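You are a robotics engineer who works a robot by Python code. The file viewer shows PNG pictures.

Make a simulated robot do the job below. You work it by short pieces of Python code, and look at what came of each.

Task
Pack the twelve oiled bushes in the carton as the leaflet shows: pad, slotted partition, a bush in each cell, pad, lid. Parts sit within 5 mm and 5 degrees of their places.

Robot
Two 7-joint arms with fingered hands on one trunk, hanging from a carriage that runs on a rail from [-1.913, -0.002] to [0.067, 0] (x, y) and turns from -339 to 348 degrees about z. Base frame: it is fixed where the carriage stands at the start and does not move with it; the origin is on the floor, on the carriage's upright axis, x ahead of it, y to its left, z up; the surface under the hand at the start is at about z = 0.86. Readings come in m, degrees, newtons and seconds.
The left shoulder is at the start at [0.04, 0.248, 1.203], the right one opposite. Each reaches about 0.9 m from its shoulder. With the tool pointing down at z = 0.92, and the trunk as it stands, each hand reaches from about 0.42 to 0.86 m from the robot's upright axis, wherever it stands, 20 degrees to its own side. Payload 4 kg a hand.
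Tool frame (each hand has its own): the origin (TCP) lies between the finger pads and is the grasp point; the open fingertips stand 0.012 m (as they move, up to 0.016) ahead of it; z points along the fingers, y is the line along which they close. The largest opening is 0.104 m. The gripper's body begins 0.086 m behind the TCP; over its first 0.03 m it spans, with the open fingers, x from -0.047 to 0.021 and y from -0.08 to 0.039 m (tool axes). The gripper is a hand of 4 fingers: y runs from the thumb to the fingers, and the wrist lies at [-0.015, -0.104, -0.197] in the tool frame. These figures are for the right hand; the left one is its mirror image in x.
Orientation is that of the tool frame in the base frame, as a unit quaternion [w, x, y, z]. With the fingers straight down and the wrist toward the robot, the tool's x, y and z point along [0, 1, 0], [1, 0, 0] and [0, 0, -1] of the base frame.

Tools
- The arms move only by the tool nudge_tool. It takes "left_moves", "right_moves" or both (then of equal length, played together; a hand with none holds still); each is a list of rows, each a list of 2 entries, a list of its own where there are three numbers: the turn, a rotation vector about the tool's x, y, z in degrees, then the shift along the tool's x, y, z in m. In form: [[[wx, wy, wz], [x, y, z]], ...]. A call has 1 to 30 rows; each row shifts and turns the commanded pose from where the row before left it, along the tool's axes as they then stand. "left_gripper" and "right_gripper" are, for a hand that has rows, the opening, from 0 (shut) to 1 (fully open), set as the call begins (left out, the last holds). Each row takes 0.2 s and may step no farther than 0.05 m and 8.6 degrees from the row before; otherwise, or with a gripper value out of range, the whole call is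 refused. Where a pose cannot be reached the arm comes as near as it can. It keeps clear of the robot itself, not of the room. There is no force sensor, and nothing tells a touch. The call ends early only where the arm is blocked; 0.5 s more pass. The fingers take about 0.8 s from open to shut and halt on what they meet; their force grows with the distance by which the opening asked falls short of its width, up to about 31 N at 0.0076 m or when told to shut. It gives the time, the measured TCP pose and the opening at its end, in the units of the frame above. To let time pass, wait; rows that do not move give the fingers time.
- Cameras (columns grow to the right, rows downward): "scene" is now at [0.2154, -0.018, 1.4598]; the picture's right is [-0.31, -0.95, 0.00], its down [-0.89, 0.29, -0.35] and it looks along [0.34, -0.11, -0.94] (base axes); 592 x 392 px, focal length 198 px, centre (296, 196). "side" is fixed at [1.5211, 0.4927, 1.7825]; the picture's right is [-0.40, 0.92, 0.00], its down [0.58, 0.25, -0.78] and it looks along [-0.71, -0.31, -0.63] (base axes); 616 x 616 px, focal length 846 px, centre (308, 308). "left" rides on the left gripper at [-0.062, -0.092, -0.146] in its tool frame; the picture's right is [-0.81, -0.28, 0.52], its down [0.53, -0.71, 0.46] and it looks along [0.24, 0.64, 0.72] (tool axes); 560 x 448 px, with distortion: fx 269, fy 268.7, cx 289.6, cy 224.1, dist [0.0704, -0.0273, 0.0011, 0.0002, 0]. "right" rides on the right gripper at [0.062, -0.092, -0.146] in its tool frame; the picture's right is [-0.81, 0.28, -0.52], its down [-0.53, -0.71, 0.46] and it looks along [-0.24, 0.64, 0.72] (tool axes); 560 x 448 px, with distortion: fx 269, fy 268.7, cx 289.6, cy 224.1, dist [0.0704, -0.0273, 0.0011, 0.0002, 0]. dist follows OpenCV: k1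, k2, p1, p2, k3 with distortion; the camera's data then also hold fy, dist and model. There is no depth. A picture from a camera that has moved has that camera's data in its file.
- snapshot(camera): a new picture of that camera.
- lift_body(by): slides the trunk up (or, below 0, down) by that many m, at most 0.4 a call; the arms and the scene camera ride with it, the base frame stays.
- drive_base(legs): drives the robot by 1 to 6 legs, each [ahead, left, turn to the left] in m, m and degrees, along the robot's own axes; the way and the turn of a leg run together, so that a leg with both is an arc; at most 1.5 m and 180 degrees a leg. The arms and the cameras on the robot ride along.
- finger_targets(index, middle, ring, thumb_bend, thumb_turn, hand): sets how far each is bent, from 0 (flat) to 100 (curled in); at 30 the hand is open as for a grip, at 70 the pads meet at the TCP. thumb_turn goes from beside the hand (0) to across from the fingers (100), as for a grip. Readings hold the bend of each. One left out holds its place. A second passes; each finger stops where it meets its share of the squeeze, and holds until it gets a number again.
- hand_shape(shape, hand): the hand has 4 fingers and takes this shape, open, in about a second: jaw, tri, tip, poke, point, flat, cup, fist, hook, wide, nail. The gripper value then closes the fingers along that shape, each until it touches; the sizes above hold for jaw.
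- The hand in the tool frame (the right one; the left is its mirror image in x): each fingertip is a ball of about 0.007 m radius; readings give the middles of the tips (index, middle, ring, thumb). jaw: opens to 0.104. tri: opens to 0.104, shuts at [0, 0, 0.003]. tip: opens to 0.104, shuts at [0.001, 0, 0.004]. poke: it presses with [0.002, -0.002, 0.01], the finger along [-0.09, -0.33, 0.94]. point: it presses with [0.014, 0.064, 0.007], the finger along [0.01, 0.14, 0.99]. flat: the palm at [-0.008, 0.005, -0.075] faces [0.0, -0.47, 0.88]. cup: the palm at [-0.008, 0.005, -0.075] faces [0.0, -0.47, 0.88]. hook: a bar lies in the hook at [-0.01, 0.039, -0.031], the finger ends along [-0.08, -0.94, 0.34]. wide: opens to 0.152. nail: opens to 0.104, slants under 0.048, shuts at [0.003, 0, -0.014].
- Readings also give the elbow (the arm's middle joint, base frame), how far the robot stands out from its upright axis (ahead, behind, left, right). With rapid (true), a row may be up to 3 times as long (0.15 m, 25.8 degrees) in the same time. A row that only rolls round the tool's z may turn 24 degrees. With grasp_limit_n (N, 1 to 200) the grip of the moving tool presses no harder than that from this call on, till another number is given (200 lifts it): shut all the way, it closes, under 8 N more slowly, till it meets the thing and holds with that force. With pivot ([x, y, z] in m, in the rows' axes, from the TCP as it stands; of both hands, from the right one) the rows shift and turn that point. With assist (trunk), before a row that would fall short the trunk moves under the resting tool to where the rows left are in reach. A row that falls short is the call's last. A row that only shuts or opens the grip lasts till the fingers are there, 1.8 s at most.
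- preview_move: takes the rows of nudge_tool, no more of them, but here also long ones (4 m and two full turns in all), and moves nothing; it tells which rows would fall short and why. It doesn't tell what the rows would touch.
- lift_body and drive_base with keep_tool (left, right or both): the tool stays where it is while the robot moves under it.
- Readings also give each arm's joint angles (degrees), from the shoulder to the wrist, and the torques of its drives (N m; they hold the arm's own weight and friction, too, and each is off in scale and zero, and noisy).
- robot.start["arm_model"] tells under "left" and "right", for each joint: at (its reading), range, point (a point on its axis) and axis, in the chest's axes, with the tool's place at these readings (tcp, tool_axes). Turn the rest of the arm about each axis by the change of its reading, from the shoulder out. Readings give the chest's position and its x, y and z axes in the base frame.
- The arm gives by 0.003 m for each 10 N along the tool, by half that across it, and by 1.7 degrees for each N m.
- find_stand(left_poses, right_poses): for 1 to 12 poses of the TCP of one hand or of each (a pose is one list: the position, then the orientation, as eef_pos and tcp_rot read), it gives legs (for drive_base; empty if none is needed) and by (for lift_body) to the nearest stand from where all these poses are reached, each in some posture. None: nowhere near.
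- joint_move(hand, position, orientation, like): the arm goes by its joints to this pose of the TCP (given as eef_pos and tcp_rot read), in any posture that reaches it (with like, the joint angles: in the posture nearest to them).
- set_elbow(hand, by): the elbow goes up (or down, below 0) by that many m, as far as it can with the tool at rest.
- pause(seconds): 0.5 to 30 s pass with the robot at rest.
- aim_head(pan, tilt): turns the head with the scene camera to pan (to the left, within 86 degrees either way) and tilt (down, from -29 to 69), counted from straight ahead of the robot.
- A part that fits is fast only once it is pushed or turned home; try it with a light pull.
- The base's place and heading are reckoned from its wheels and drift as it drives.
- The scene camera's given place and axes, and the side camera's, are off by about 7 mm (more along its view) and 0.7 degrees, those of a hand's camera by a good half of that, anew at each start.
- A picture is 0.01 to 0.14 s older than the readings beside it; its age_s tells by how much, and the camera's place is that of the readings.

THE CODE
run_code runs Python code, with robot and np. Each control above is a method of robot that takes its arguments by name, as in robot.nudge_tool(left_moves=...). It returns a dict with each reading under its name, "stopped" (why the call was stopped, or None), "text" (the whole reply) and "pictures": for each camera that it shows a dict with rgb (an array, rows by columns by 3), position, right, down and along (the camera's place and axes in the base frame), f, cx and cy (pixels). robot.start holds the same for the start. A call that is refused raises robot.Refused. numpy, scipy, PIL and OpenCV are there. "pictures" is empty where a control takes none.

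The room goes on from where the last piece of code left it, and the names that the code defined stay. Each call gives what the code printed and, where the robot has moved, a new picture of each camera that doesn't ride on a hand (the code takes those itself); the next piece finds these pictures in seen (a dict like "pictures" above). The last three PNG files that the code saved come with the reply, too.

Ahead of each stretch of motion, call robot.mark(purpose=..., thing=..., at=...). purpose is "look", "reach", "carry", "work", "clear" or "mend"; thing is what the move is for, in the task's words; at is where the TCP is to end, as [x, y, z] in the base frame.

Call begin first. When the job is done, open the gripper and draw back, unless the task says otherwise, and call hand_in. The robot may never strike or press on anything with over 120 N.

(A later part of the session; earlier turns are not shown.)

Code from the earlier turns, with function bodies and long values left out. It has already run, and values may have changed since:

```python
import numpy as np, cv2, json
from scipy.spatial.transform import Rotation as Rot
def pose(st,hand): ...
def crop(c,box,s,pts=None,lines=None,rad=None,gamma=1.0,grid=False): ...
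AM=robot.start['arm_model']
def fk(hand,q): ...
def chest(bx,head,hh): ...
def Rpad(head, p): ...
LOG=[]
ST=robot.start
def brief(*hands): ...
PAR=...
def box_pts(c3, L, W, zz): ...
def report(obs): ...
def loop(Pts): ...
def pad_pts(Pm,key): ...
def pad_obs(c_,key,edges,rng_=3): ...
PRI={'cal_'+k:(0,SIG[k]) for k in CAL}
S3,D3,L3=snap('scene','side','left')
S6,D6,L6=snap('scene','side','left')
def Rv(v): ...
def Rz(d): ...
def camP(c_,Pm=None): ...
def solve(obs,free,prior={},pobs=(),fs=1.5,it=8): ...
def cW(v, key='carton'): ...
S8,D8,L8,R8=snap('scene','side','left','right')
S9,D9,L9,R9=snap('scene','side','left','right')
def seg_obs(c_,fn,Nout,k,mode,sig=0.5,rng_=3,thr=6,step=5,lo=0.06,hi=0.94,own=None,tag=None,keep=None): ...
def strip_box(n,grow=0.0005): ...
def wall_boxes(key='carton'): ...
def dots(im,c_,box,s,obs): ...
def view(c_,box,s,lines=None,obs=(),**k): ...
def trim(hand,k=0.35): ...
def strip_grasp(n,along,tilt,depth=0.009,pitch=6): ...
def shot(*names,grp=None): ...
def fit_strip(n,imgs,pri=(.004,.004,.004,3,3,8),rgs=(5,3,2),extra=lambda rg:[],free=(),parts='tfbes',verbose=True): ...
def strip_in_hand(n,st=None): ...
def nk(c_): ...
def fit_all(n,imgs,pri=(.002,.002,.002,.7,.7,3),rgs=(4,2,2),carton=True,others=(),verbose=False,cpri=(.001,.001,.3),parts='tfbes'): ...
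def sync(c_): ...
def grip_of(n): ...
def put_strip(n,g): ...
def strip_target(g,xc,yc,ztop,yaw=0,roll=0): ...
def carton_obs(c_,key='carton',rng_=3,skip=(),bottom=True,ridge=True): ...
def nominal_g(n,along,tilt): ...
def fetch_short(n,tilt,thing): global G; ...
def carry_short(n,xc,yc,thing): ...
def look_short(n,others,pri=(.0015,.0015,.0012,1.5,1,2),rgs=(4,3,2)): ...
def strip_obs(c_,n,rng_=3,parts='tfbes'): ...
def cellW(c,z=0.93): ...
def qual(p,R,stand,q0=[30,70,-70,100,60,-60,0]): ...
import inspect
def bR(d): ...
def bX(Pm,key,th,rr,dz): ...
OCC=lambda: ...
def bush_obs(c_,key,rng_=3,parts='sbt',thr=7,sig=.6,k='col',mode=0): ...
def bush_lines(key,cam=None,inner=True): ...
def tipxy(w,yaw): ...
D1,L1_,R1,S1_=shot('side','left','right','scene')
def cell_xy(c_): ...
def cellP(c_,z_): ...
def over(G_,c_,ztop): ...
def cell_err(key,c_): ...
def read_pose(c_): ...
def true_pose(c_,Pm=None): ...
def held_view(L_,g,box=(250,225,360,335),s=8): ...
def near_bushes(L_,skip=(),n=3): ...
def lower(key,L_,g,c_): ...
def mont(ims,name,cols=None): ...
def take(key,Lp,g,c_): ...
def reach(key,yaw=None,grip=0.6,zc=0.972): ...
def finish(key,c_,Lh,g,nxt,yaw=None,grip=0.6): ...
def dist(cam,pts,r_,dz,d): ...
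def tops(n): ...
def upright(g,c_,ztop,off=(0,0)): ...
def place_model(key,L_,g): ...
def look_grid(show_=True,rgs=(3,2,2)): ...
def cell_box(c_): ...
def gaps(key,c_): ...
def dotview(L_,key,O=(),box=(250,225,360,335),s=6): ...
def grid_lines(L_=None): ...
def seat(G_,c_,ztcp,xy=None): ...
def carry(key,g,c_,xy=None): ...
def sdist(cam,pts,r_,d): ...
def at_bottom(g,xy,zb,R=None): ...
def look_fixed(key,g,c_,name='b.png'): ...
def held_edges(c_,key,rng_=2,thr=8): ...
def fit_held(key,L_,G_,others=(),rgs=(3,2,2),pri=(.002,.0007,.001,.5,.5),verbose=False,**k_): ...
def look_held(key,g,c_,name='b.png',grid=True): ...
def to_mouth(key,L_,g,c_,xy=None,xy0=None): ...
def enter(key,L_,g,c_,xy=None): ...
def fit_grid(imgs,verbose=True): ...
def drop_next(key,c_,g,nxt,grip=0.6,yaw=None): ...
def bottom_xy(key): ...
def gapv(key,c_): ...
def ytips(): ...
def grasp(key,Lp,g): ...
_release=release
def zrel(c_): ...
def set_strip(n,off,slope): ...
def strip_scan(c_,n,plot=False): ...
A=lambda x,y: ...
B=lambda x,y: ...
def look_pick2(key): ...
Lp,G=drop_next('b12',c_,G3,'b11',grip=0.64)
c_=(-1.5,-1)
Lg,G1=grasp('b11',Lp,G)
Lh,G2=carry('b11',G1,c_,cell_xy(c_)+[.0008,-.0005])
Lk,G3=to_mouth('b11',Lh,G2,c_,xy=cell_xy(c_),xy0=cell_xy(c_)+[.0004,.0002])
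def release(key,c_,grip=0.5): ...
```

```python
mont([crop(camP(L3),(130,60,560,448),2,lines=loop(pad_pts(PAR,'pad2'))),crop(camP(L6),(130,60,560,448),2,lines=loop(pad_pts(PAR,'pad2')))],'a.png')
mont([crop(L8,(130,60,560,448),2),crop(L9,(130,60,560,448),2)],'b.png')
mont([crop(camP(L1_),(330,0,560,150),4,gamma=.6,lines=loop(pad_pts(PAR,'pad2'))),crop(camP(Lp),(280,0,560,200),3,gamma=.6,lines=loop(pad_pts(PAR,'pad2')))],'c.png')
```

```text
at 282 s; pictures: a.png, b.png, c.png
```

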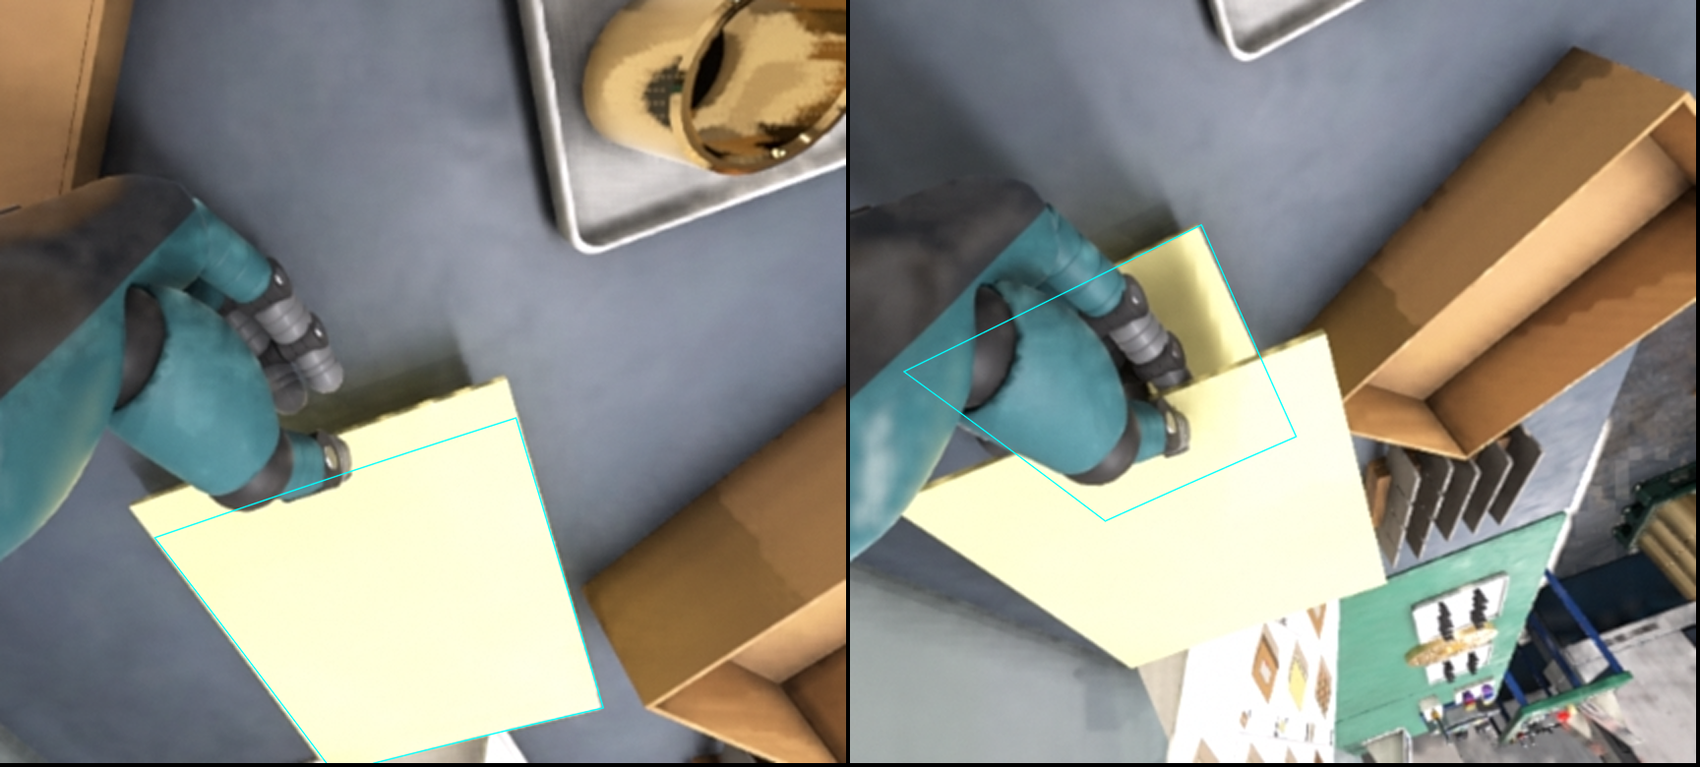

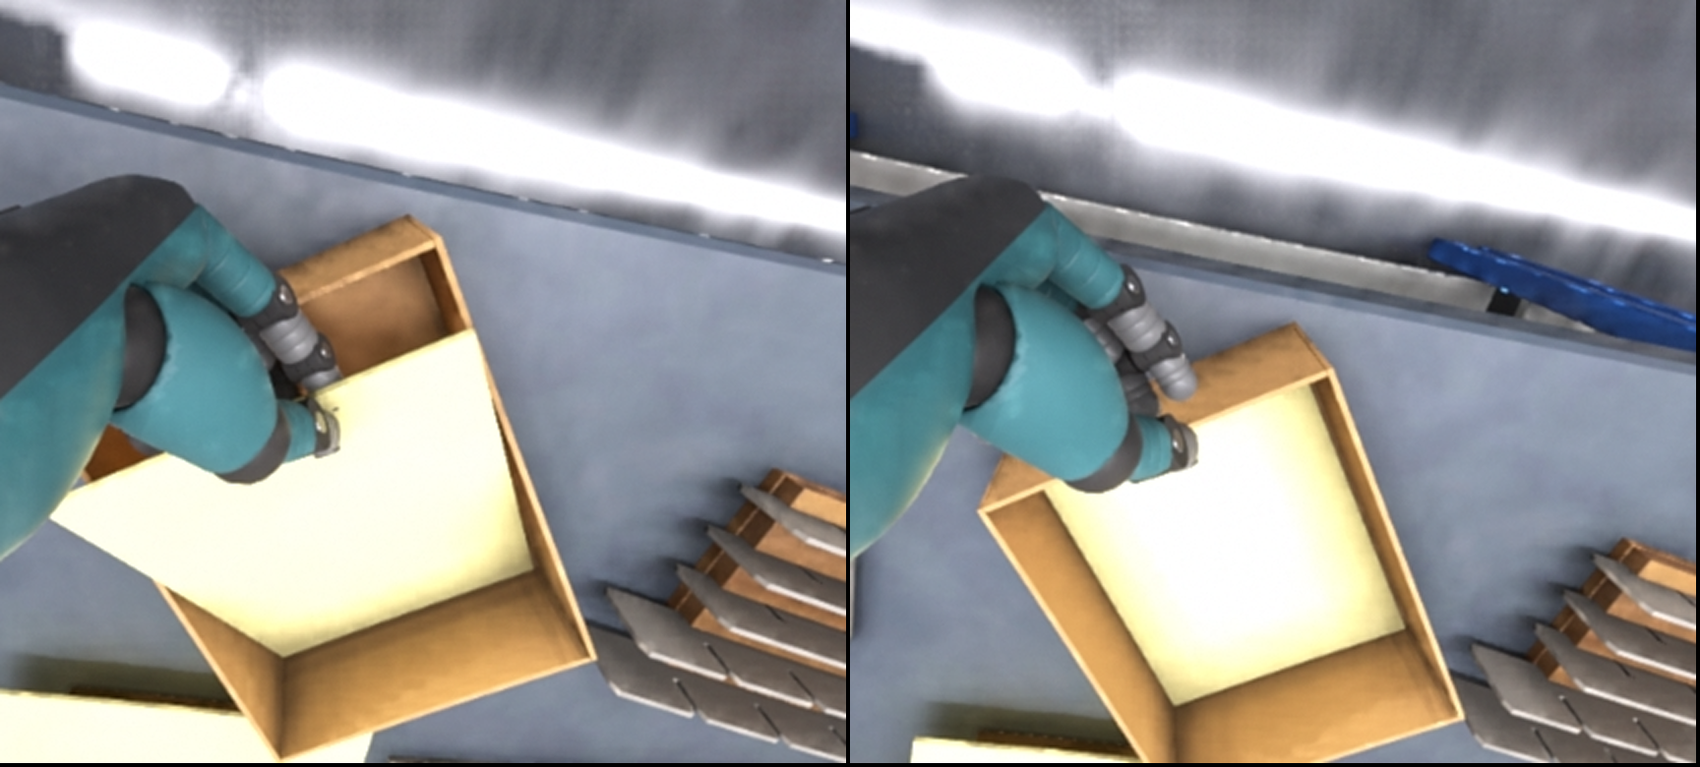

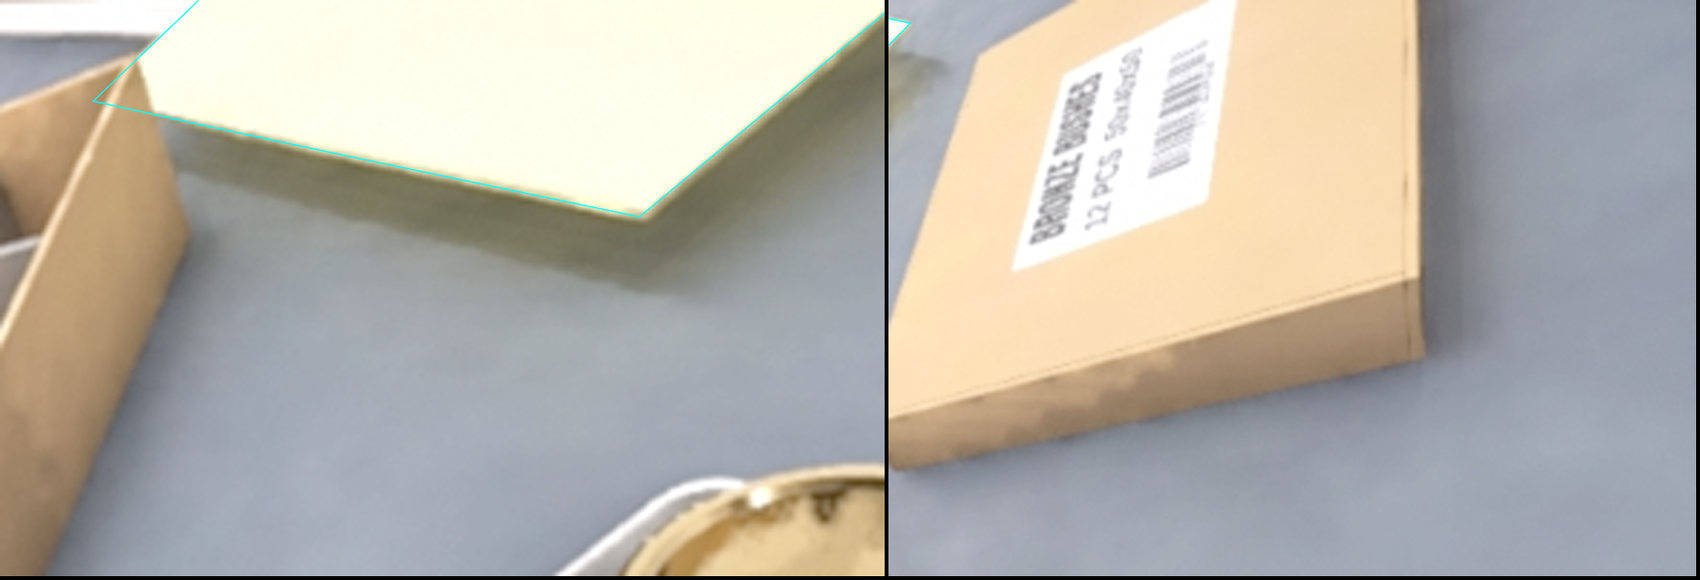

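```python
rl=[(np.array([x,-0.0265,0.8625]),np.array([x,-0.08,0.8625])) for x in (0.36,0.38,0.40,0.42)]
mont([crop(camP(L8),(110,380,320,448),7,gamma=.5,lines=rl),crop(camP(L9),(140,395,350,448),7,gamma=.5,lines=rl)],'a.png',cols=1)
```

```text
at 282 s; pictures: a.png
```

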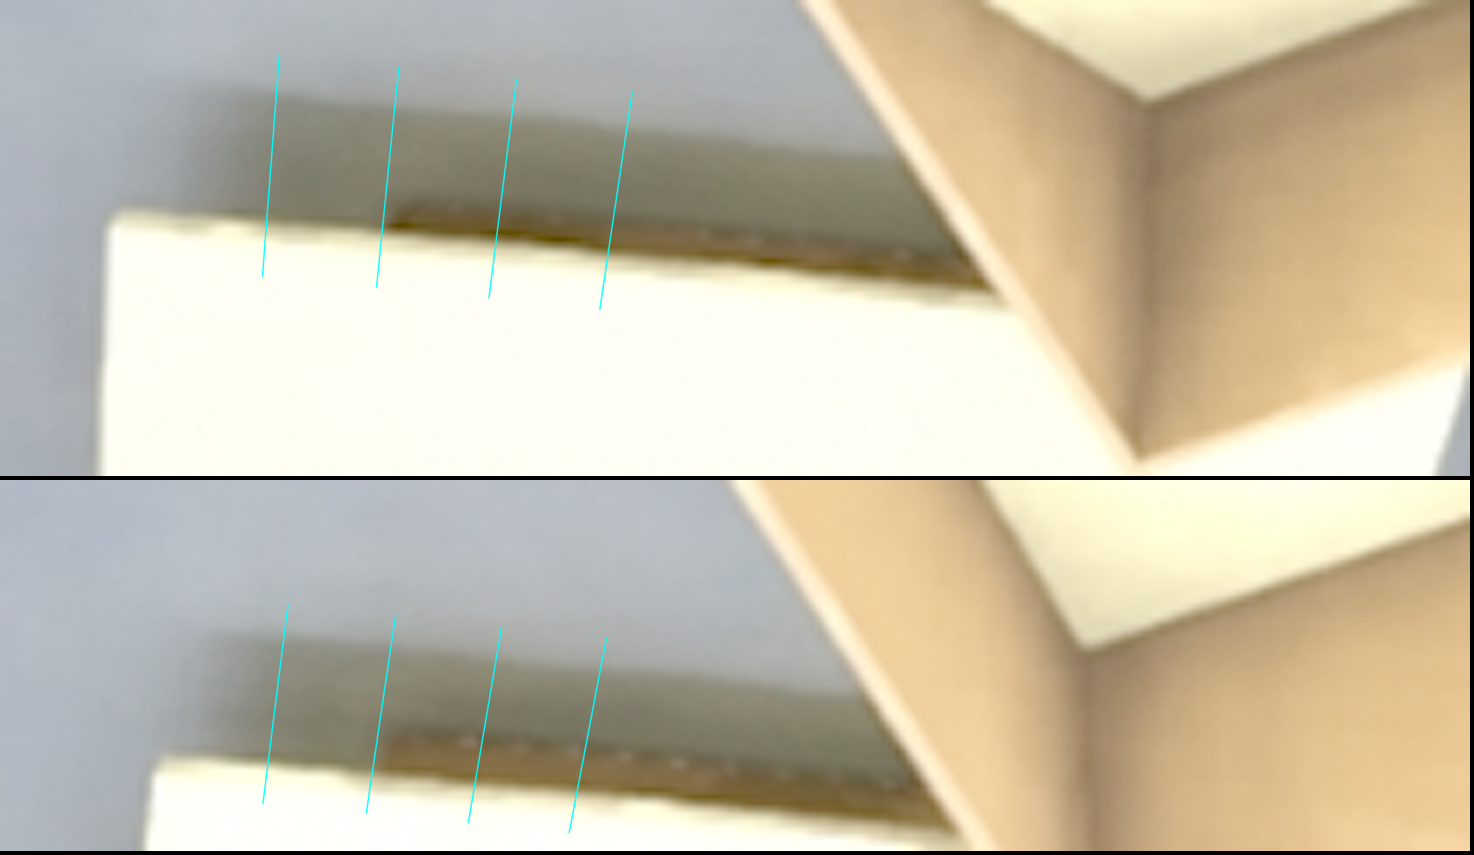

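```python
PAR['lid']=np.array([0.101,-0.165,-43.7,0.892]); PAR['ldim']=np.array([0.239,0.182,0.029])
def lid_pts(Pm,lower=False): return box_pts(Pm['lid'],Pm['ldim'][0],Pm['ldim'][1],Pm['lid'][3]-(Pm['ldim'][2] if lower else 0))
def lid_obs(c_,fn=lid_pts,rng_=3,near=True):
    cam=camP(c_); top=fn(PAR); ctr=top.mean(0); out=[]
    for i in range(4):
        j=(i+1)%4; nrm=(top[i]+top[j])/2-ctr; nrm/=np.linalg.norm(nrm); vis=(cam['position']-top[i])@nrm
        if vis<0: out+=seg_obs(c_,lambda Pm,i=i,j=j:fn(Pm)[[i,j]],nrm,'rb',1,rng_=rng_,tag='lid top%d'%i,own='lid')
        else:
            out+=seg_obs(c_,lambda Pm,i=i,j=j:fn(Pm,True)[[i,j]],nrm,'rb',1,rng_=rng_,sig=.8,tag='lid bot%d'%i,own='lid')
            if near and vis>0.08: out+=seg_obs(c_,lambda Pm,i=i,j=j:fn(Pm)[[i,j]],nrm,'g',1,rng_=min(rng_,3),sig=.8,thr=3,tag='lid ntop%d'%i,own='lid')
    return out
def lid_lines(fn=lid_pts): t,b_=fn(PAR),fn(PAR,True); return loop(t)+loop(b_)+[(t[i],b_[i]) for i in range(4)]
Dq,Sq,Rq_=shot('side','scene','right')
pr=dict(PRI); pr['lid']=(PAR['lid'].copy(),np.array([.01,.01,3,.003])); pr['ldim']=(PAR['ldim'].copy(),np.array([.003,.003,.003]))
pr['ontable']=lambda Pm:np.array([(Pm['lid'][3]-Pm['ldim'][2]-0.862)/.001])
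IM=[Dq,Sq,Lp,Lg,L3]
for rg in (5,3,2,2):
    O=[]
    for c_ in IM: O+=lid_obs(c_,rng_=rg)
    O+=carton_obs(Sq,rng_=2)+pad_obs(Sq,'pad2',range(4),2)
    sd=solve(O,['lid','ldim',nk(Sq),nk(Lp),nk(Lg),nk(L3)],pr)
print(PAR['lid'],sd['lid'],PAR['ldim'],sd['ldim']); report([o_ for o_ in O if o_['tag'][:3]=='lid']); print(lid_pts(PAR))
mont([view(Dq,(220,130,375,220),5,lid_lines(),O),view(Lp,(340,0,560,160),4,lid_lines(),O)],'a.png')
```

```text
[  0.0996  -0.1674 -43.3815   0.8899] [0.0004 0.0003 0.1289 0.0003] [0.2402 0.1828 0.028 ] [0.0005 0.0004 0.0004]
si282 lid bot0 22 med -0.38 mad 0.03
si282 lid ntop0 22 med -0.43 mad 0.04
si282 lid top1 10 med -0.14 mad 0.04
si282 lid top2 20 med 0.06 mad 0.03
si282 lid bot3 10 med 0.25 mad 0.09
si282 lid ntop3 10 med 0.05 mad 0.02
sc282 lid top0 11 med -0.08 mad 0.08
sc282 lid top1 8 med -0.10 mad 0.06
sc282 lid top2 11 med -0.36 mad 0.07
sc282 lid top3 7 med -0.15 mad 0.07
le271 lid top0 27 med 0.08 mad 0.04
le271 lid bot1 37 med 0.09 mad 0.06
le271 lid ntop1 40 med 0.11 mad 0.03
le271 lid bot2 22 med 0.07 mad 0.07
le271 lid top3 6 med -0.03 mad 0.04
le273 lid top0 27 med 0.06 mad 0.04
le273 lid bot1 37 med 0.04 mad 0.06
le273 lid ntop1 40 med 0.08 mad 0.05
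le273 lid bot2 22 med 0.02 mad 0.11
le273 lid top3 6 med -0.05 mad 0.03
L3 lid bot0 15 med 0.04 mad 0.06
[[ 0.2497 -0.1835  0.8899]
 [ 0.0751 -0.0185  0.8899]
 [-0.0504 -0.1514  0.8899]
 [ 0.1241 -0.3163  0.8899]]
at 282 s; pictures: a.png
```

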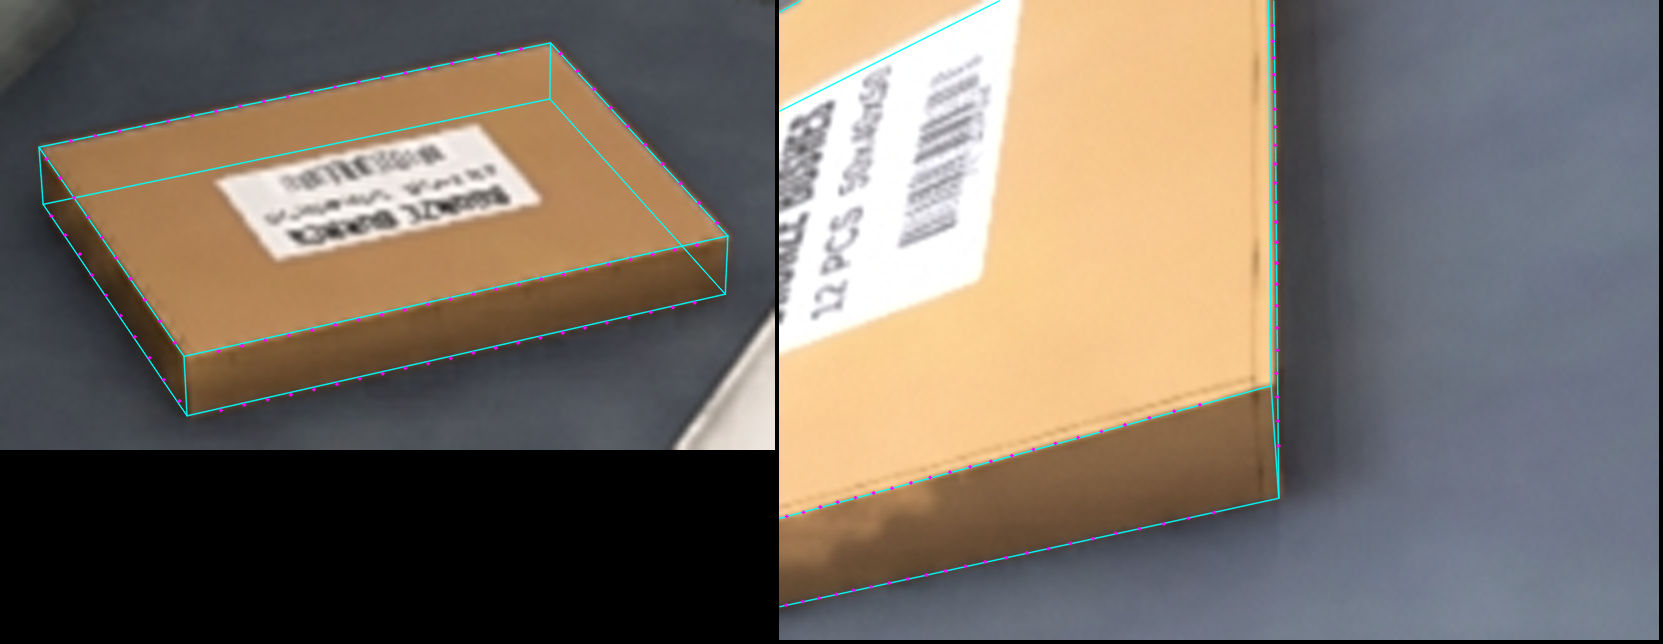

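```python
for hd_ in ('left','right'):
    t,Rt,P_,A_=fk(hd_,np.zeros(7)); print(hd_); print(np.round(np.c_[P_,A_],4)); print(t,np.round(Rt,3)); print(AM[hd_]['range'])
```

```text
left
[[ 0.04    0.1765  0.      0.     -1.      0.    ]
 [ 0.04    0.2483  0.      1.      0.     -0.0001]
 [ 0.04    0.2484 -0.0973  0.0001 -0.      1.    ]
 [ 0.0707  0.2483 -0.3244 -0.     -1.     -0.    ]
 [ 0.0399  0.2483 -0.4369  0.0002 -0.0001  1.    ]
 [ 0.0398  0.2484 -0.676   0.     -1.     -0.0001]
 [ 0.0397  0.2484 -0.731   0.0003 -0.0001  1.    ]]
[ 0.0044  0.2334 -0.8963] [[-0.     0.798 -0.602]
 [ 1.     0.     0.   ]
 [ 0.    -0.602 -0.798]]
[[-66.0, 170.0], [-23.0, 147.0], [-147.0, 147.0], [2.0, 144.0], [-164.0, 164.0], [-115.0, 115.0], [-172.0, 172.0]]
right
[[ 0.04   -0.1765  0.      0.     -1.      0.    ]
 [ 0.04   -0.2483  0.     -1.      0.      0.    ]
 [ 0.04   -0.2483 -0.0973  0.     -0.0001 -1.    ]
 [ 0.0708 -0.2483 -0.3245  0.     -1.      0.    ]
 [ 0.04   -0.2483 -0.4369  0.0001 -0.0001 -1.    ]
 [ 0.0401 -0.2484 -0.676  -0.     -1.      0.0001]
 [ 0.0401 -0.2483 -0.7309  0.0002 -0.0001 -1.    ]]
[ 0.0048 -0.2334 -0.8964] [[ 0.     0.799 -0.602]
 [ 1.    -0.    -0.   ]
 [-0.    -0.602 -0.799]]
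[[-66.0, 170.0], [-23.0, 147.0], [-147.0, 147.0], [2.0, 144.0], [-164.0, 164.0], [-115.0, 115.0], [-172.0, 172.0]]
at 282 s; pictures: none, as the robot has not moved
```

```python
Z0={hd_:fk(hd_,np.zeros(7)) for hd_ in ('left','right')}; LIM=np.array(AM['left']['range'])
PSI=np.radians(np.arange(0,360,4.))
def aik(hand,p,R,ch,flip=False,psi=PSI):
    cp,cR=ch; s=1 if hand=='left' else -1; t0,R0t,P0,_=Z0[hand]; S=np.array([.04,.2483*s,0]); W0=np.array([.04,.2483*s,-.676])
    R7=cR.T@R@R0t.T; W=cR.T@(np.array(p)-cp)-R7@(t0-W0); v=W-S; d=np.linalg.norm(v)
    e=np.array([.0307,0,-.3244]); f=np.array([-.0307,0,-.3516]); le,lf=np.linalg.norm(e),np.linalg.norm(f); cs=(d*d-le*le-lf*lf)/(2*le*lf)
    if abs(cs)>1: return None
    q4=np.arccos(cs)+np.arctan2(.0307,.3244)+np.arctan2(.0307,.3516); R34=Rot.from_rotvec([0,-q4,0]); w3=e+R34.apply(f)
    Ra=Rot.align_vectors([v/d],[w3/d])[0]; R03=Rot.from_rotvec(psi[:,None]*v/d)*Ra
    eu=R03.as_euler('YXZ',degrees=True); q=np.zeros((len(psi),7)); q[:,0]=-eu[:,0]; q[:,1]=s*eu[:,1]; q[:,2]=s*eu[:,2]; q[:,3]=np.degrees(q4)
    ew=((R03*R34).inv()*Rot.from_matrix(R7)).as_euler('ZYZ',degrees=True); q[:,4]=s*ew[:,0]; q[:,5]=-ew[:,1]; q[:,6]=s*ew[:,2]
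    if flip: q[:,4]+=180; q[:,5]*=-1; q[:,6]+=180
    q[:,[4,6]]=(q[:,[4,6]]+180)%360-180; q[:,0]=np.where(q[:,0]<-100,q[:,0]+360,q[:,0])
    E=(S+R03.apply(e))@cR.T+cp; mg=np.minimum(q-LIM[:,0],LIM[:,1]-q).min(1)
    return q,E,mg,W@cR.T+cp
def span(hand,p,R,stand,flip=False,ymin=-0.32,mmin=8):
    r_=aik(hand,p,R,chest(*stand),flip)
    if r_ is None: return 'out'
    q,E,mg,W=r_; ok=(mg>mmin)&(E[:,1]>ymin)&(E[:,2]>1.03)
    if not ok.any(): return 'none (best margin %.0f, q4 %.0f)'%(mg.max(),q[0,3])
    i=np.where(ok)[0]; i=i[np.argsort(q[i,2])]
    return ' ; '.join('%s E%s'%(np.round(q[j]).astype(int),np.round(E[j],2)) for j in i[[0,len(i)//2,-1]])+' n%d'%len(i)
q,E,mg,W=aik('left',*pose(ST,'left'),(np.array(ST['chest position']),np.array(ST['chest axes']).T)); j=np.linalg.norm(E-ST['left_elbow'],axis=1).argmin(); print(np.round(q[j]),ST['left_joint angles'])
q,E,mg,W=aik('right',*pose(ST,'right'),(np.array(ST['chest position']),np.array(ST['chest axes']).T),True); j=np.linalg.norm(E-ST['right_elbow'],axis=1).argmin(); print(np.round(q[j]),ST['right_joint angles'])
cy=PAR['carton'][2]
for stand in [(-.15,-29,.32),(-.15,-29,.22),(-.15,-29,.12),(-.05,-29,.22),(-.15,-10,.22)]:
    print(stand)
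    for hd_ in (0,14): print('  pick',hd_,span('left',[.36,-.1087+.0015*hd_,.896],Rpad(hd_,24),stand))
    for hd_ in (0,14): print('  place',hd_,span('left',cW([-.123,.0015*hd_,.926]),Rpad(cy+hd_,20),stand))
```

```text
[ -3.  59. -40.  95.   3. -40.  80.] [-4.0, 58.8, -38.6, 95.3, 2.9, -40.0, 78.9]
[ 106.  -16.  -75.   59. -110.   81. -133.] [105.3, -15.8, -75.1, 59.5, -110.0, 81.6, -132.4]
(-0.15, -29, 0.32)
  pick 0 [  64    7 -137   68   40  -52  -45] E[0.26 0.08 1.36] ; [ 24  16 -68  68  -1 -65 -86] E[0.16 0.18 1.24] ; [   1  -14  -10   68  -40  -53 -124] E[-0.01  0.11  1.21] n36
  pick 14 [  63    5 -137   64   48  -56  -39] E[0.25 0.07 1.36] ; [ 26  14 -68  64   1 -71 -74] E[0.16 0.17 1.24] ; [   3  -15   -9   64  -44  -58 -109] E[0.01 0.1  1.21] n36
  place 0 [  58   67 -133   77 -107  -16    9] E[0.25 0.39 1.43] ; [-10  10  37  77  47 -64 104] E[0.01 0.28 1.21] ; [ 61   5 137  77 -36 -71  34] E[0.27 0.11 1.35] n63
  place 14 [  59   66 -133   80  -71  -16  -15] E[0.25 0.39 1.43] ; [ -9   5  39  80  40 -59 116] E[0.01 0.25 1.2 ] ; [ 62   3 138  80 -29 -66  42] E[0.26 0.1  1.35] n61
(-0.15, -29, 0.22)
  pick 0 [  80   12 -138   90   45  -59  -42] E[0.3  0.09 1.34] ; [ 27  24 -68  90   5 -80 -87] E[0.19 0.22 1.16] ; [  -4  -13  -15   90  -35  -68 -132] E[-0.03  0.12  1.11] n36
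  pick 14 [  79   11 -137   87   53  -63  -35] E[0.3  0.08 1.34] ; [ 29  22 -68  87   7 -86 -76] E[0.19 0.2  1.16] ; [  -2  -14  -14   87  -39  -74 -118] E[-0.02  0.11  1.11] n36
  place 0 [ 40  87 -97  97 137  -4 113] E[0.19 0.47 1.38] ; [ -6   1  48  97  37 -84 107] E[0.01 0.23 1.1 ] ; [ 78   5 137  97 -47 -76  29] E[0.3  0.09 1.34] n62
  place 14 [  77   85 -136   99  -11   -7  -85] E[0.2  0.46 1.39] ; [-11   4  42  99  37 -73 125] E[-0.01  0.25  1.1 ] ; [ 79   3 138  99 -39 -71  37] E[0.3  0.08 1.34] n43
(-0.15, -29, 0.12)
  pick 0 [  95   15 -137  105   53  -63  -43] E[0.32 0.1  1.33] ; [ 56  33 -92 105  29 -87 -71] E[0.29 0.21 1.16] ; [  18   20  -49  105   -1  -95 -103] E[0.15 0.22 1.03] n24
  pick 14 [  94   14 -137  102   60  -67  -35] E[0.31 0.1  1.32] ; [ 56  31 -92 102  32 -92 -60] E[0.29 0.2  1.16] ; [  20   19  -49  102   -2 -101  -91] E[0.16 0.21 1.03] n24
  place 0 [-46  51  29 111  75 -51 147] E[0.03 0.48 1.17] ; [  61  -14  105  111  -30 -102   52] E[0.22 0.02 1.16] ; [104  14 139 111 -65 -67  21] E[0.32 0.13 1.37] n31
  place 14 [-40  44  29 113  60 -54 163] E[0.01 0.46 1.14] ; [ 72 -14 114 113 -33 -90  56] E[0.25 0.01 1.21] ; [102   9 139 113 -54 -65  30] E[0.32 0.11 1.37] n23
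(-0.05, -29, 0.22)
  pick 0 [  78    5 -139   98   43  -68  -30] E[0.38 0.05 1.33] ; [ 24  23 -76  98   1 -89 -77] E[0.27 0.22 1.14] ; [ -17  -14  -24   98  -43  -69 -125] E[0.   0.15 1.12] n37
  pick 14 [  78    4 -138   95   51  -71  -22] E[0.38 0.05 1.33] ; [ 25  21 -76  95   3 -94 -66] E[0.27 0.21 1.14] ; [ -14  -12  -26   95  -44  -77 -110] E[0.02 0.15 1.11] n36
  place 0 [-57  49  17 111  69 -30 145] E[0.09 0.49 1.29] ; [-32   3  38 111  51 -72 115] E[-0.01  0.3   1.14] ; [ 73   0 139 111 -37 -86  19] E[0.38 0.07 1.31] n30
  place 14 [-52  38  19 113  52 -35 163] E[0.05 0.47 1.25] ; [-32   2  37 113  45 -64 130] E[-0.01  0.3   1.14] ; [ 72  -5 138 113 -27 -84  32] E[0.37 0.04 1.3 ] n24
(-0.15, -10, 0.22)
  pick 0 [  77   -9 -138   73   53  -53  -57] E[0.22 0.12 1.33] ; [ 40   6 -83  73  12 -73 -93] E[0.14 0.2  1.18] ; [   8  -15  -33   73  -30  -67 -129] E[-0.02  0.13  1.12] n34
  pick 14 [  76  -10 -138   69   60  -58  -51] E[0.22 0.11 1.33] ; [ 43   4 -86  69  15 -78 -79] E[0.15 0.19 1.19] ; [  11  -15  -35   69  -32  -74 -113] E[-0.    0.13  1.12] n33
  place 0 [  80   58 -133   86  136   -9  120] E[0.16 0.46 1.37] ; [  1  33  -6  86  58 -61 131] E[-0.    0.4   1.15] ; [ 82 -12 137  86 -54 -65  37] E[0.24 0.14 1.36] n42
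  place 14 [  83   55 -139   88   39   -5 -128] E[0.17 0.46 1.38] ; [  0  21   5  88  41 -63 140] E[-0.02  0.35  1.12] ; [ 83 -14 138  88 -46 -59  44] E[0.23 0.13 1.36] n30
at 282 s; pictures: none, as the robot has not moved
```

```python
def Rlid(u,f,phi,th):
    u=np.array(u,float); f=np.array(f,float); ph=np.radians(phi); Z=np.array([0,0,1.])
    zz=-Z*np.cos(ph)+u*np.sin(ph); yy=-(u*np.cos(ph)+Z*np.sin(ph)); R=np.c_[np.cross(yy,zz),yy,zz]
    ax=np.cross(-Z,f); return Rv(ax*np.radians(th))@R
def lid_hands(ctr,yaw,zc,mode,phi,th,ytip=0.037,gap=0):
    # mode W: across the width, L: across the length
    f=Rz(yaw+(0 if mode=='W' else 90))[:,0]; n=np.cross([0,0,1],f); half=(PAR['ldim'][1] if mode=='W' else PAR['ldim'][0])/2+0.007+gap; out={}
    for hd_,s in (('left',1),('right',-1)):
        R=Rlid(-s*n,f,phi,th[hd_] if isinstance(th,dict) else th); tip=np.r_[ctr[:2],zc]+s*n*half; out[hd_]=(tip-R@[0,ytip,0.004],R)
    return out
PSI=np.radians(np.arange(0,360,8.))
def good(hand,p,R,stand):
    r_=aik(hand,p,R,chest(*stand),psi=PSI)
    if r_ is None: return 0
    q,E,mg,W=r_; Sh=chest(*stand)[0]+Rz(stand[1])@[.04,.2483*(1 if hand=='left' else -1),0]
    ok=(mg>10)&(E[:,1]>-0.31)&(E[:,2]>1.08)&(q[:,5]<-20)&(q[:,2]<25)&(q[:,2]>-110)&(q[:,3]>25)&(q[:,3]<128)&(W[1]>-0.32)
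    return int(ok.sum())
res_=[]
import itertools,time
t0=time.time()
for mode,phi,th_ in itertools.product('WL',(45,60),(0,20)):
    Pk=lid_hands(PAR['lid'],PAR['lid'][2],0.879,mode,phi,th_); Pl=lid_hands(PAR['carton'],cy,0.915,mode,phi,th_)
    for stand in itertools.product((-.35,-.25,-.15,-.05,.05),(-30,-15,0,15,30,45,60),(.1,.2,.3,.4)):
        g=[good(hd_,*X_[hd_],stand) for X_ in (Pk,Pl) for hd_ in ('left','right')]; res_.append((mode,phi,th_,stand,g))
print(time.time()-t0)
for key,name in ((lambda r_:min(r_[4]),'both'),(lambda r_:min(r_[4][:2]),'pick'),(lambda r_:min(r_[4][2:]),'place')):
    print(name); 
    for r_ in sorted(res_,key=lambda r_:(-key(r_),-sum(r_[4])))[:14]: print('  ',r_)
```

```text
2.35892391204834
both
   ('L', 45, 0, (0.05, 15, 0.4), [8, 3, 12, 17])
   ('L', 45, 0, (0.05, 0, 0.3), [10, 3, 9, 11])
   ('L', 45, 0, (0.05, 30, 0.4), [6, 2, 13, 17])
   ('L', 45, 0, (0.05, 15, 0.3), [7, 1, 10, 15])
   ('W', 45, 20, (0.05, 0, 0.3), [13, 0, 17, 10])
   ('W', 45, 20, (0.05, 15, 0.3), [13, 0, 16, 11])
   ('W', 45, 20, (-0.05, 0, 0.2), [13, 0, 17, 9])
   ('W', 60, 20, (0.05, 0, 0.3), [13, 0, 17, 9])
   ('W', 60, 20, (0.05, 15, 0.2), [14, 0, 17, 8])
   ('L', 60, 20, (0.05, 15, 0.4), [11, 0, 11, 17])
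   ('W', 45, 20, (0.05, 0, 0.2), [13, 0, 16, 9])
   ('W', 60, 20, (-0.05, -15, 0.2), [14, 0, 16, 8])
   ('W', 45, 0, (0.05, 0, 0.3), [12, 0, 16, 9])
   ('W', 45, 20, (0.05, 60, 0.4), [11, 11, 0, 15])
pick
   ('W', 45, 20, (0.05, 60, 0.4), [11, 11, 0, 15])
   ('W', 60, 20, (0.05, 45, 0.4), [11, 11, 0, 14])
   ('W', 60, 20, (0.05, 60, 0.4), [10, 9, 0, 14])
   ('W', 60, 0, (0.05, -30, 0.4), [13, 8, 15, 0])
   ('W', 45, 0, (0.05, -30, 0.4), [11, 8, 15, 0])
   ('L', 45, 0, (-0.15, -30, 0.4), [12, 8, 11, 0])
   ('W', 60, 0, (-0.05, -30, 0.4), [15, 8, 0, 0])
   ('W', 60, 20, (-0.05, -30, 0.3), [12, 7, 14, 0])
   ('W', 45, 20, (-0.05, -30, 0.3), [11, 7, 14, 0])
   ('W', 45, 20, (-0.05, -30, 0.4), [10, 7, 14, 0])
   ('W', 60, 20, (-0.35, -30, 0.4), [17, 7, 0, 0])
   ('W', 60, 20, (-0.25, -30, 0.3), [15, 7, 0, 0])
   ('W', 45, 0, (-0.15, -30, 0.4), [14, 7, 0, 0])
   ('W', 45, 20, (-0.25, -30, 0.4), [14, 7, 0, 0])
place
   ('L', 60, 0, (0.05, 30, 0.4), [6, 0, 14, 17])
   ('L', 60, 0, (-0.05, 15, 0.2), [5, 0, 14, 17])
   ('L', 60, 0, (-0.05, 30, 0.2), [4, 0, 14, 16])
   ('L', 60, 0, (0.05, 30, 0.3), [4, 0, 14, 16])
   ('L', 45, 0, (0.05, 30, 0.4), [6, 2, 13, 17])
   ('L', 60, 0, (-0.05, 30, 0.3), [6, 0, 13, 16])
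   ('L', 45, 0, (0.05, 15, 0.4), [8, 3, 12, 17])
   ('L', 60, 0, (0.05, 15, 0.3), [8, 0, 12, 16])
   ('L', 45, 0, (0.05, 30, 0.3), [4, 0, 12, 16])
   ('L', 45, 0, (-0.05, 30, 0.2), [3, 0, 12, 16])
   ('L', 60, 0, (-0.15, 30, 0.1), [1, 0, 12, 16])
   ('L', 60, 20, (-0.15, 30, 0.2), [1, 0, 12, 16])
   ('W', 45, 20, (0.05, 15, 0.3), [13, 0, 16, 11])
   ('L', 60, 20, (0.05, 15, 0.4), [11, 0, 11, 17])
at 282 s; pictures: none, as the robot has not moved
```

```python
cs,cd,cl,cr=shot('scene','side','left','right')
mont([crop(camP(cs),(0,0,592,392),1.4),crop(camP(cd),(0,0,616,616),1.3),crop(camP(cl),(0,0,560,448),1.4),crop(camP(cr),(0,0,560,448),1.4)],'a.png',2)
brief('left','right')
print(ST['text'][:1500])
# the log of pad 1
for i,l in enumerate(LOG[:22]):
    print(i,l['time'],l['robot x, y, heading'],l['chest position'][2],np.round(l['left_eef_pos'],4),l['left_gripper_width'],l['left_joint angles'],l['left_shape'])
```

```text
t 281.5 base [-0.1505, -0.0022, -29.0] chest [-0.1502, -0.0, 1.5244] out [0.592, 0.094, 0.595, 0.318]
left [0.4212 0.1654 0.9349] err mm [-0.1  0.6 -0.5] deg [ 0.07 -0.07 -0.  ] w 0.0626 q [-4.0, 58.8, -38.6, 95.3, 2.9, -40.0, 78.9] el [0.1482, 0.4258, 1.3365]
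   tips [[-0.0089, 0.0384, 0.0045], [0.0093, 0.0378, 0.0033], [0.0249, -0.0067, -0.0557], [0.0016, -0.0399, 0.0035]] [46.0, 46.0, 96.0, 46.0, 100.0]
right [ 0.4236 -0.0275  1.5181] err mm [-0.9  1.   1. ] deg [0. 0. 0.] w 0.1036 q [105.3, -15.8, -75.1, 59.5, -110.0, 81.6, -132.4] el [0.0774, -0.2773, 1.6143]
   tips [[0.0057, 0.0581, 0.003], [-0.0104, 0.0595, 0.0032], [-0.0281, 0.0599, 0.0001], [0.0003, -0.0593, 0.0011]] [30.0, 30.0, 30.0, 30.0, 97.0]
time: 281.5
left_eef_pos: [0.4212, 0.1654, 0.9349]
left_tcp_rot: [0.0, 0.761, 0.648, 0.002]
left_gripper_width: 0.0626
left_shape: tri
left_bend: [46.0, 46.0, 96.0, 46.0, 100.0]
left_fingertips: [[-0.0089, 0.0384, 0.0045], [0.0093, 0.0378, 0.0033], [0.0249, -0.0067, -0.0557], [0.0016, -0.0399, 0.0035]]
left_joint angles: [-4.0, 58.8, -38.6, 95.3, 2.9, -40.0, 78.9]
left_joint torques: [5.91, 10.63, 6.01, 3.16, -0.2, 0.01, 0.02]
left_elbow: [0.1482, 0.4258, 1.3365]
right_eef_pos: [0.4236, -0.0275, 1.5181]
right_tcp_rot: [0.0, 0.71, 0.704, -0.001]
right_gripper_width: 0.1036
right_shape: jaw
right_bend: [30.0, 30.0, 30.0, 30.0, 97.0]
right_fingertips: [[0.0057, 0.0581, 0.003], [-0.0104, 0.0595, 0.0032], [-0.0281, 0.0599, 0.0001], [0.0003, -0.0593, 0.0011]]
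right_joint angles: [105.3, -15.8, -75.1, 59.5, -110.0, 81.6, -132.4]
right_joint torques: [18.14, 4.23, 6.97, -0.79, -0.43, -0.16, 0.17]
right_elbow: [0.0774, -0.2773, 1.6143]
left joints allow a turn about the tool's z of: [40.0, -180.0]
trunk travel left (down, up): [-0.646, 0.117]
robot x, y, heading: [-0.1505, -0.0022, -29.0]
stands out: [0.592, 0.094, 0.595, 0.318]
chest position: [-0.1502, -0.0, 1.5244]
chest axes: [[0.8733, -0.4871, 0.0], [0.4871, 0.8733, 0.0], [0.0, 0.0, 1.0]]
head pan, tilt: [-18.0, 69.2]
0 3.3 [-0.0022, -0.0027, -0.1] 1.4232 [0.4165 0.383  1.3471] 0.1036 [2.0, 73.9, 28.1, 131.6, 75.0, -92.9, 32.7] jaw
1 4.2 [-0.0022, -0.0027, -0.1] 1.4232 [0.4165 0.3831 1.3475] 0.1021 [2.1, 73.9, 28.1, 131.6, 75.0, -92.9, 32.7] tri
2 7.6 [-0.0022, -0.0027, -0.1] 1.4227 [0.4412 0.1105 1.0918] 0.0166 [36.8, 38.3, -61.7, 127.5, 21.6, -87.8, -5.4] tri
3 11.6 [-0.0022, -0.0027, -0.1] 1.4222 [ 0.2993 -0.0974  0.9118] 0.0167 [34.6, -3.5, -102.8, 87.1, 8.6, -95.6, -64.8] tri
4 12.8 [-0.0022, -0.0027, -0.1] 1.4224 [ 0.3364 -0.087   0.8981] 0.0167 [31.0, -1.2, -95.6, 83.8, 3.6, -91.3, -72.3] tri
5 14.3 [-0.0022, -0.0027, -0.1] 1.4224 [ 0.3363 -0.0874  0.8984] 0.0 [31.0, -1.2, -95.7, 83.8, 3.5, -91.4, -72.2] tri
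6 16.7 [-0.0022, -0.0027, -0.1] 1.4219 [ 0.3448 -0.069   0.9853] 0.0 [30.3, 1.8, -98.5, 94.9, -17.2, -103.9, -75.5] tri
7 20.1 [-0.0022, -0.0027, -0.1] 1.4219 [0.4788 0.2141 1.0287] 0.0 [62.8, 65.9, -94.5, 119.9, 52.1, -52.3, -157.4] tri
8 22.4 [-0.0022, -0.0027, -0.1] 1.4219 [0.4811 0.2097 0.9502] 0.0 [55.7, 60.2, -96.9, 110.0, 44.3, -43.6, -155.9] tri
9 25.2 [-0.0022, -0.0027, -0.1] 1.4219 [0.4432 0.2615 0.9643] 0.0057 [54.9, 71.4, -98.0, 116.6, 44.7, -39.6, -159.6] tri
10 30.3 [-0.0022, -0.0027, -0.1] 1.4253 [0.5858 0.3826 1.049 ] 0.0113 [58.3, 59.0, -72.1, 67.1, 122.5, -58.8, -83.7] tri
11 35.3 [0.063, -0.0021, -29.3] 1.4241 [0.7624 0.0479 1.0489] 0.0113 [59.9, 59.3, -74.5, 67.3, 123.8, -58.2, -84.1] tri
12 36.6 [0.0631, -0.0021, -29.3] 1.3655 [0.763  0.0473 0.99  ] 0.0113 [59.9, 59.4, -74.3, 67.3, 123.7, -58.3, -84.0] tri
13 38.3 [0.0631, -0.0021, -29.3] 1.3655 [0.7681 0.0396 0.9058] 0.0073 [53.3, 49.0, -71.6, 51.8, 124.8, -57.4, -94.3] tri
14 39.4 [0.0631, -0.0021, -29.3] 1.3655 [0.7681 0.0397 0.9058] 0.0 [53.3, 49.0, -71.7, 51.9, 124.7, -57.4, -94.3] tri
15 41.2 [0.063, -0.0021, -29.3] 1.3663 [0.7588 0.0448 0.9855] 0.0 [58.1, 58.9, -72.4, 67.5, 122.8, -58.1, -83.8] tri
16 43.8 [0.063, -0.0021, -29.3] 1.3643 [0.5241 0.166  0.9685] 0.0 [43.4, 86.6, -74.9, 106.9, 123.6, -66.7, -115.1] tri
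17 45.6 [0.0631, -0.0021, -29.3] 1.3661 [0.525  0.164  0.9063] 0.0 [42.2, 79.9, -80.4, 99.1, 122.8, -62.4, -120.0] tri
18 46.4 [0.0631, -0.0021, -29.3] 1.3661 [0.5231 0.164  0.9035] 0.0 [41.8, 80.0, -80.4, 99.5, 122.1, -61.6, -121.0] tri
19 46.9 [0.063, -0.0021, -29.3] 1.3661 [0.523  0.1648 0.9028] 0.0 [41.9, 79.8, -80.4, 99.6, 121.3, -61.7, -120.8] tri
20 48.2 [0.0631, -0.0021, -29.3] 1.366 [0.5236 0.1652 0.9011] 0.0088 [41.7, 79.7, -80.5, 99.3, 121.3, -61.6, -121.0] tri
21 52.0 [0.063, -0.0021, -29.3] 1.3638 [0.7742 0.0689 0.9271] 0.0093 [55.5, 53.0, -74.0, 52.9, 128.4, -59.7, -95.6] tri
at 282 s; pictures: a.png
```

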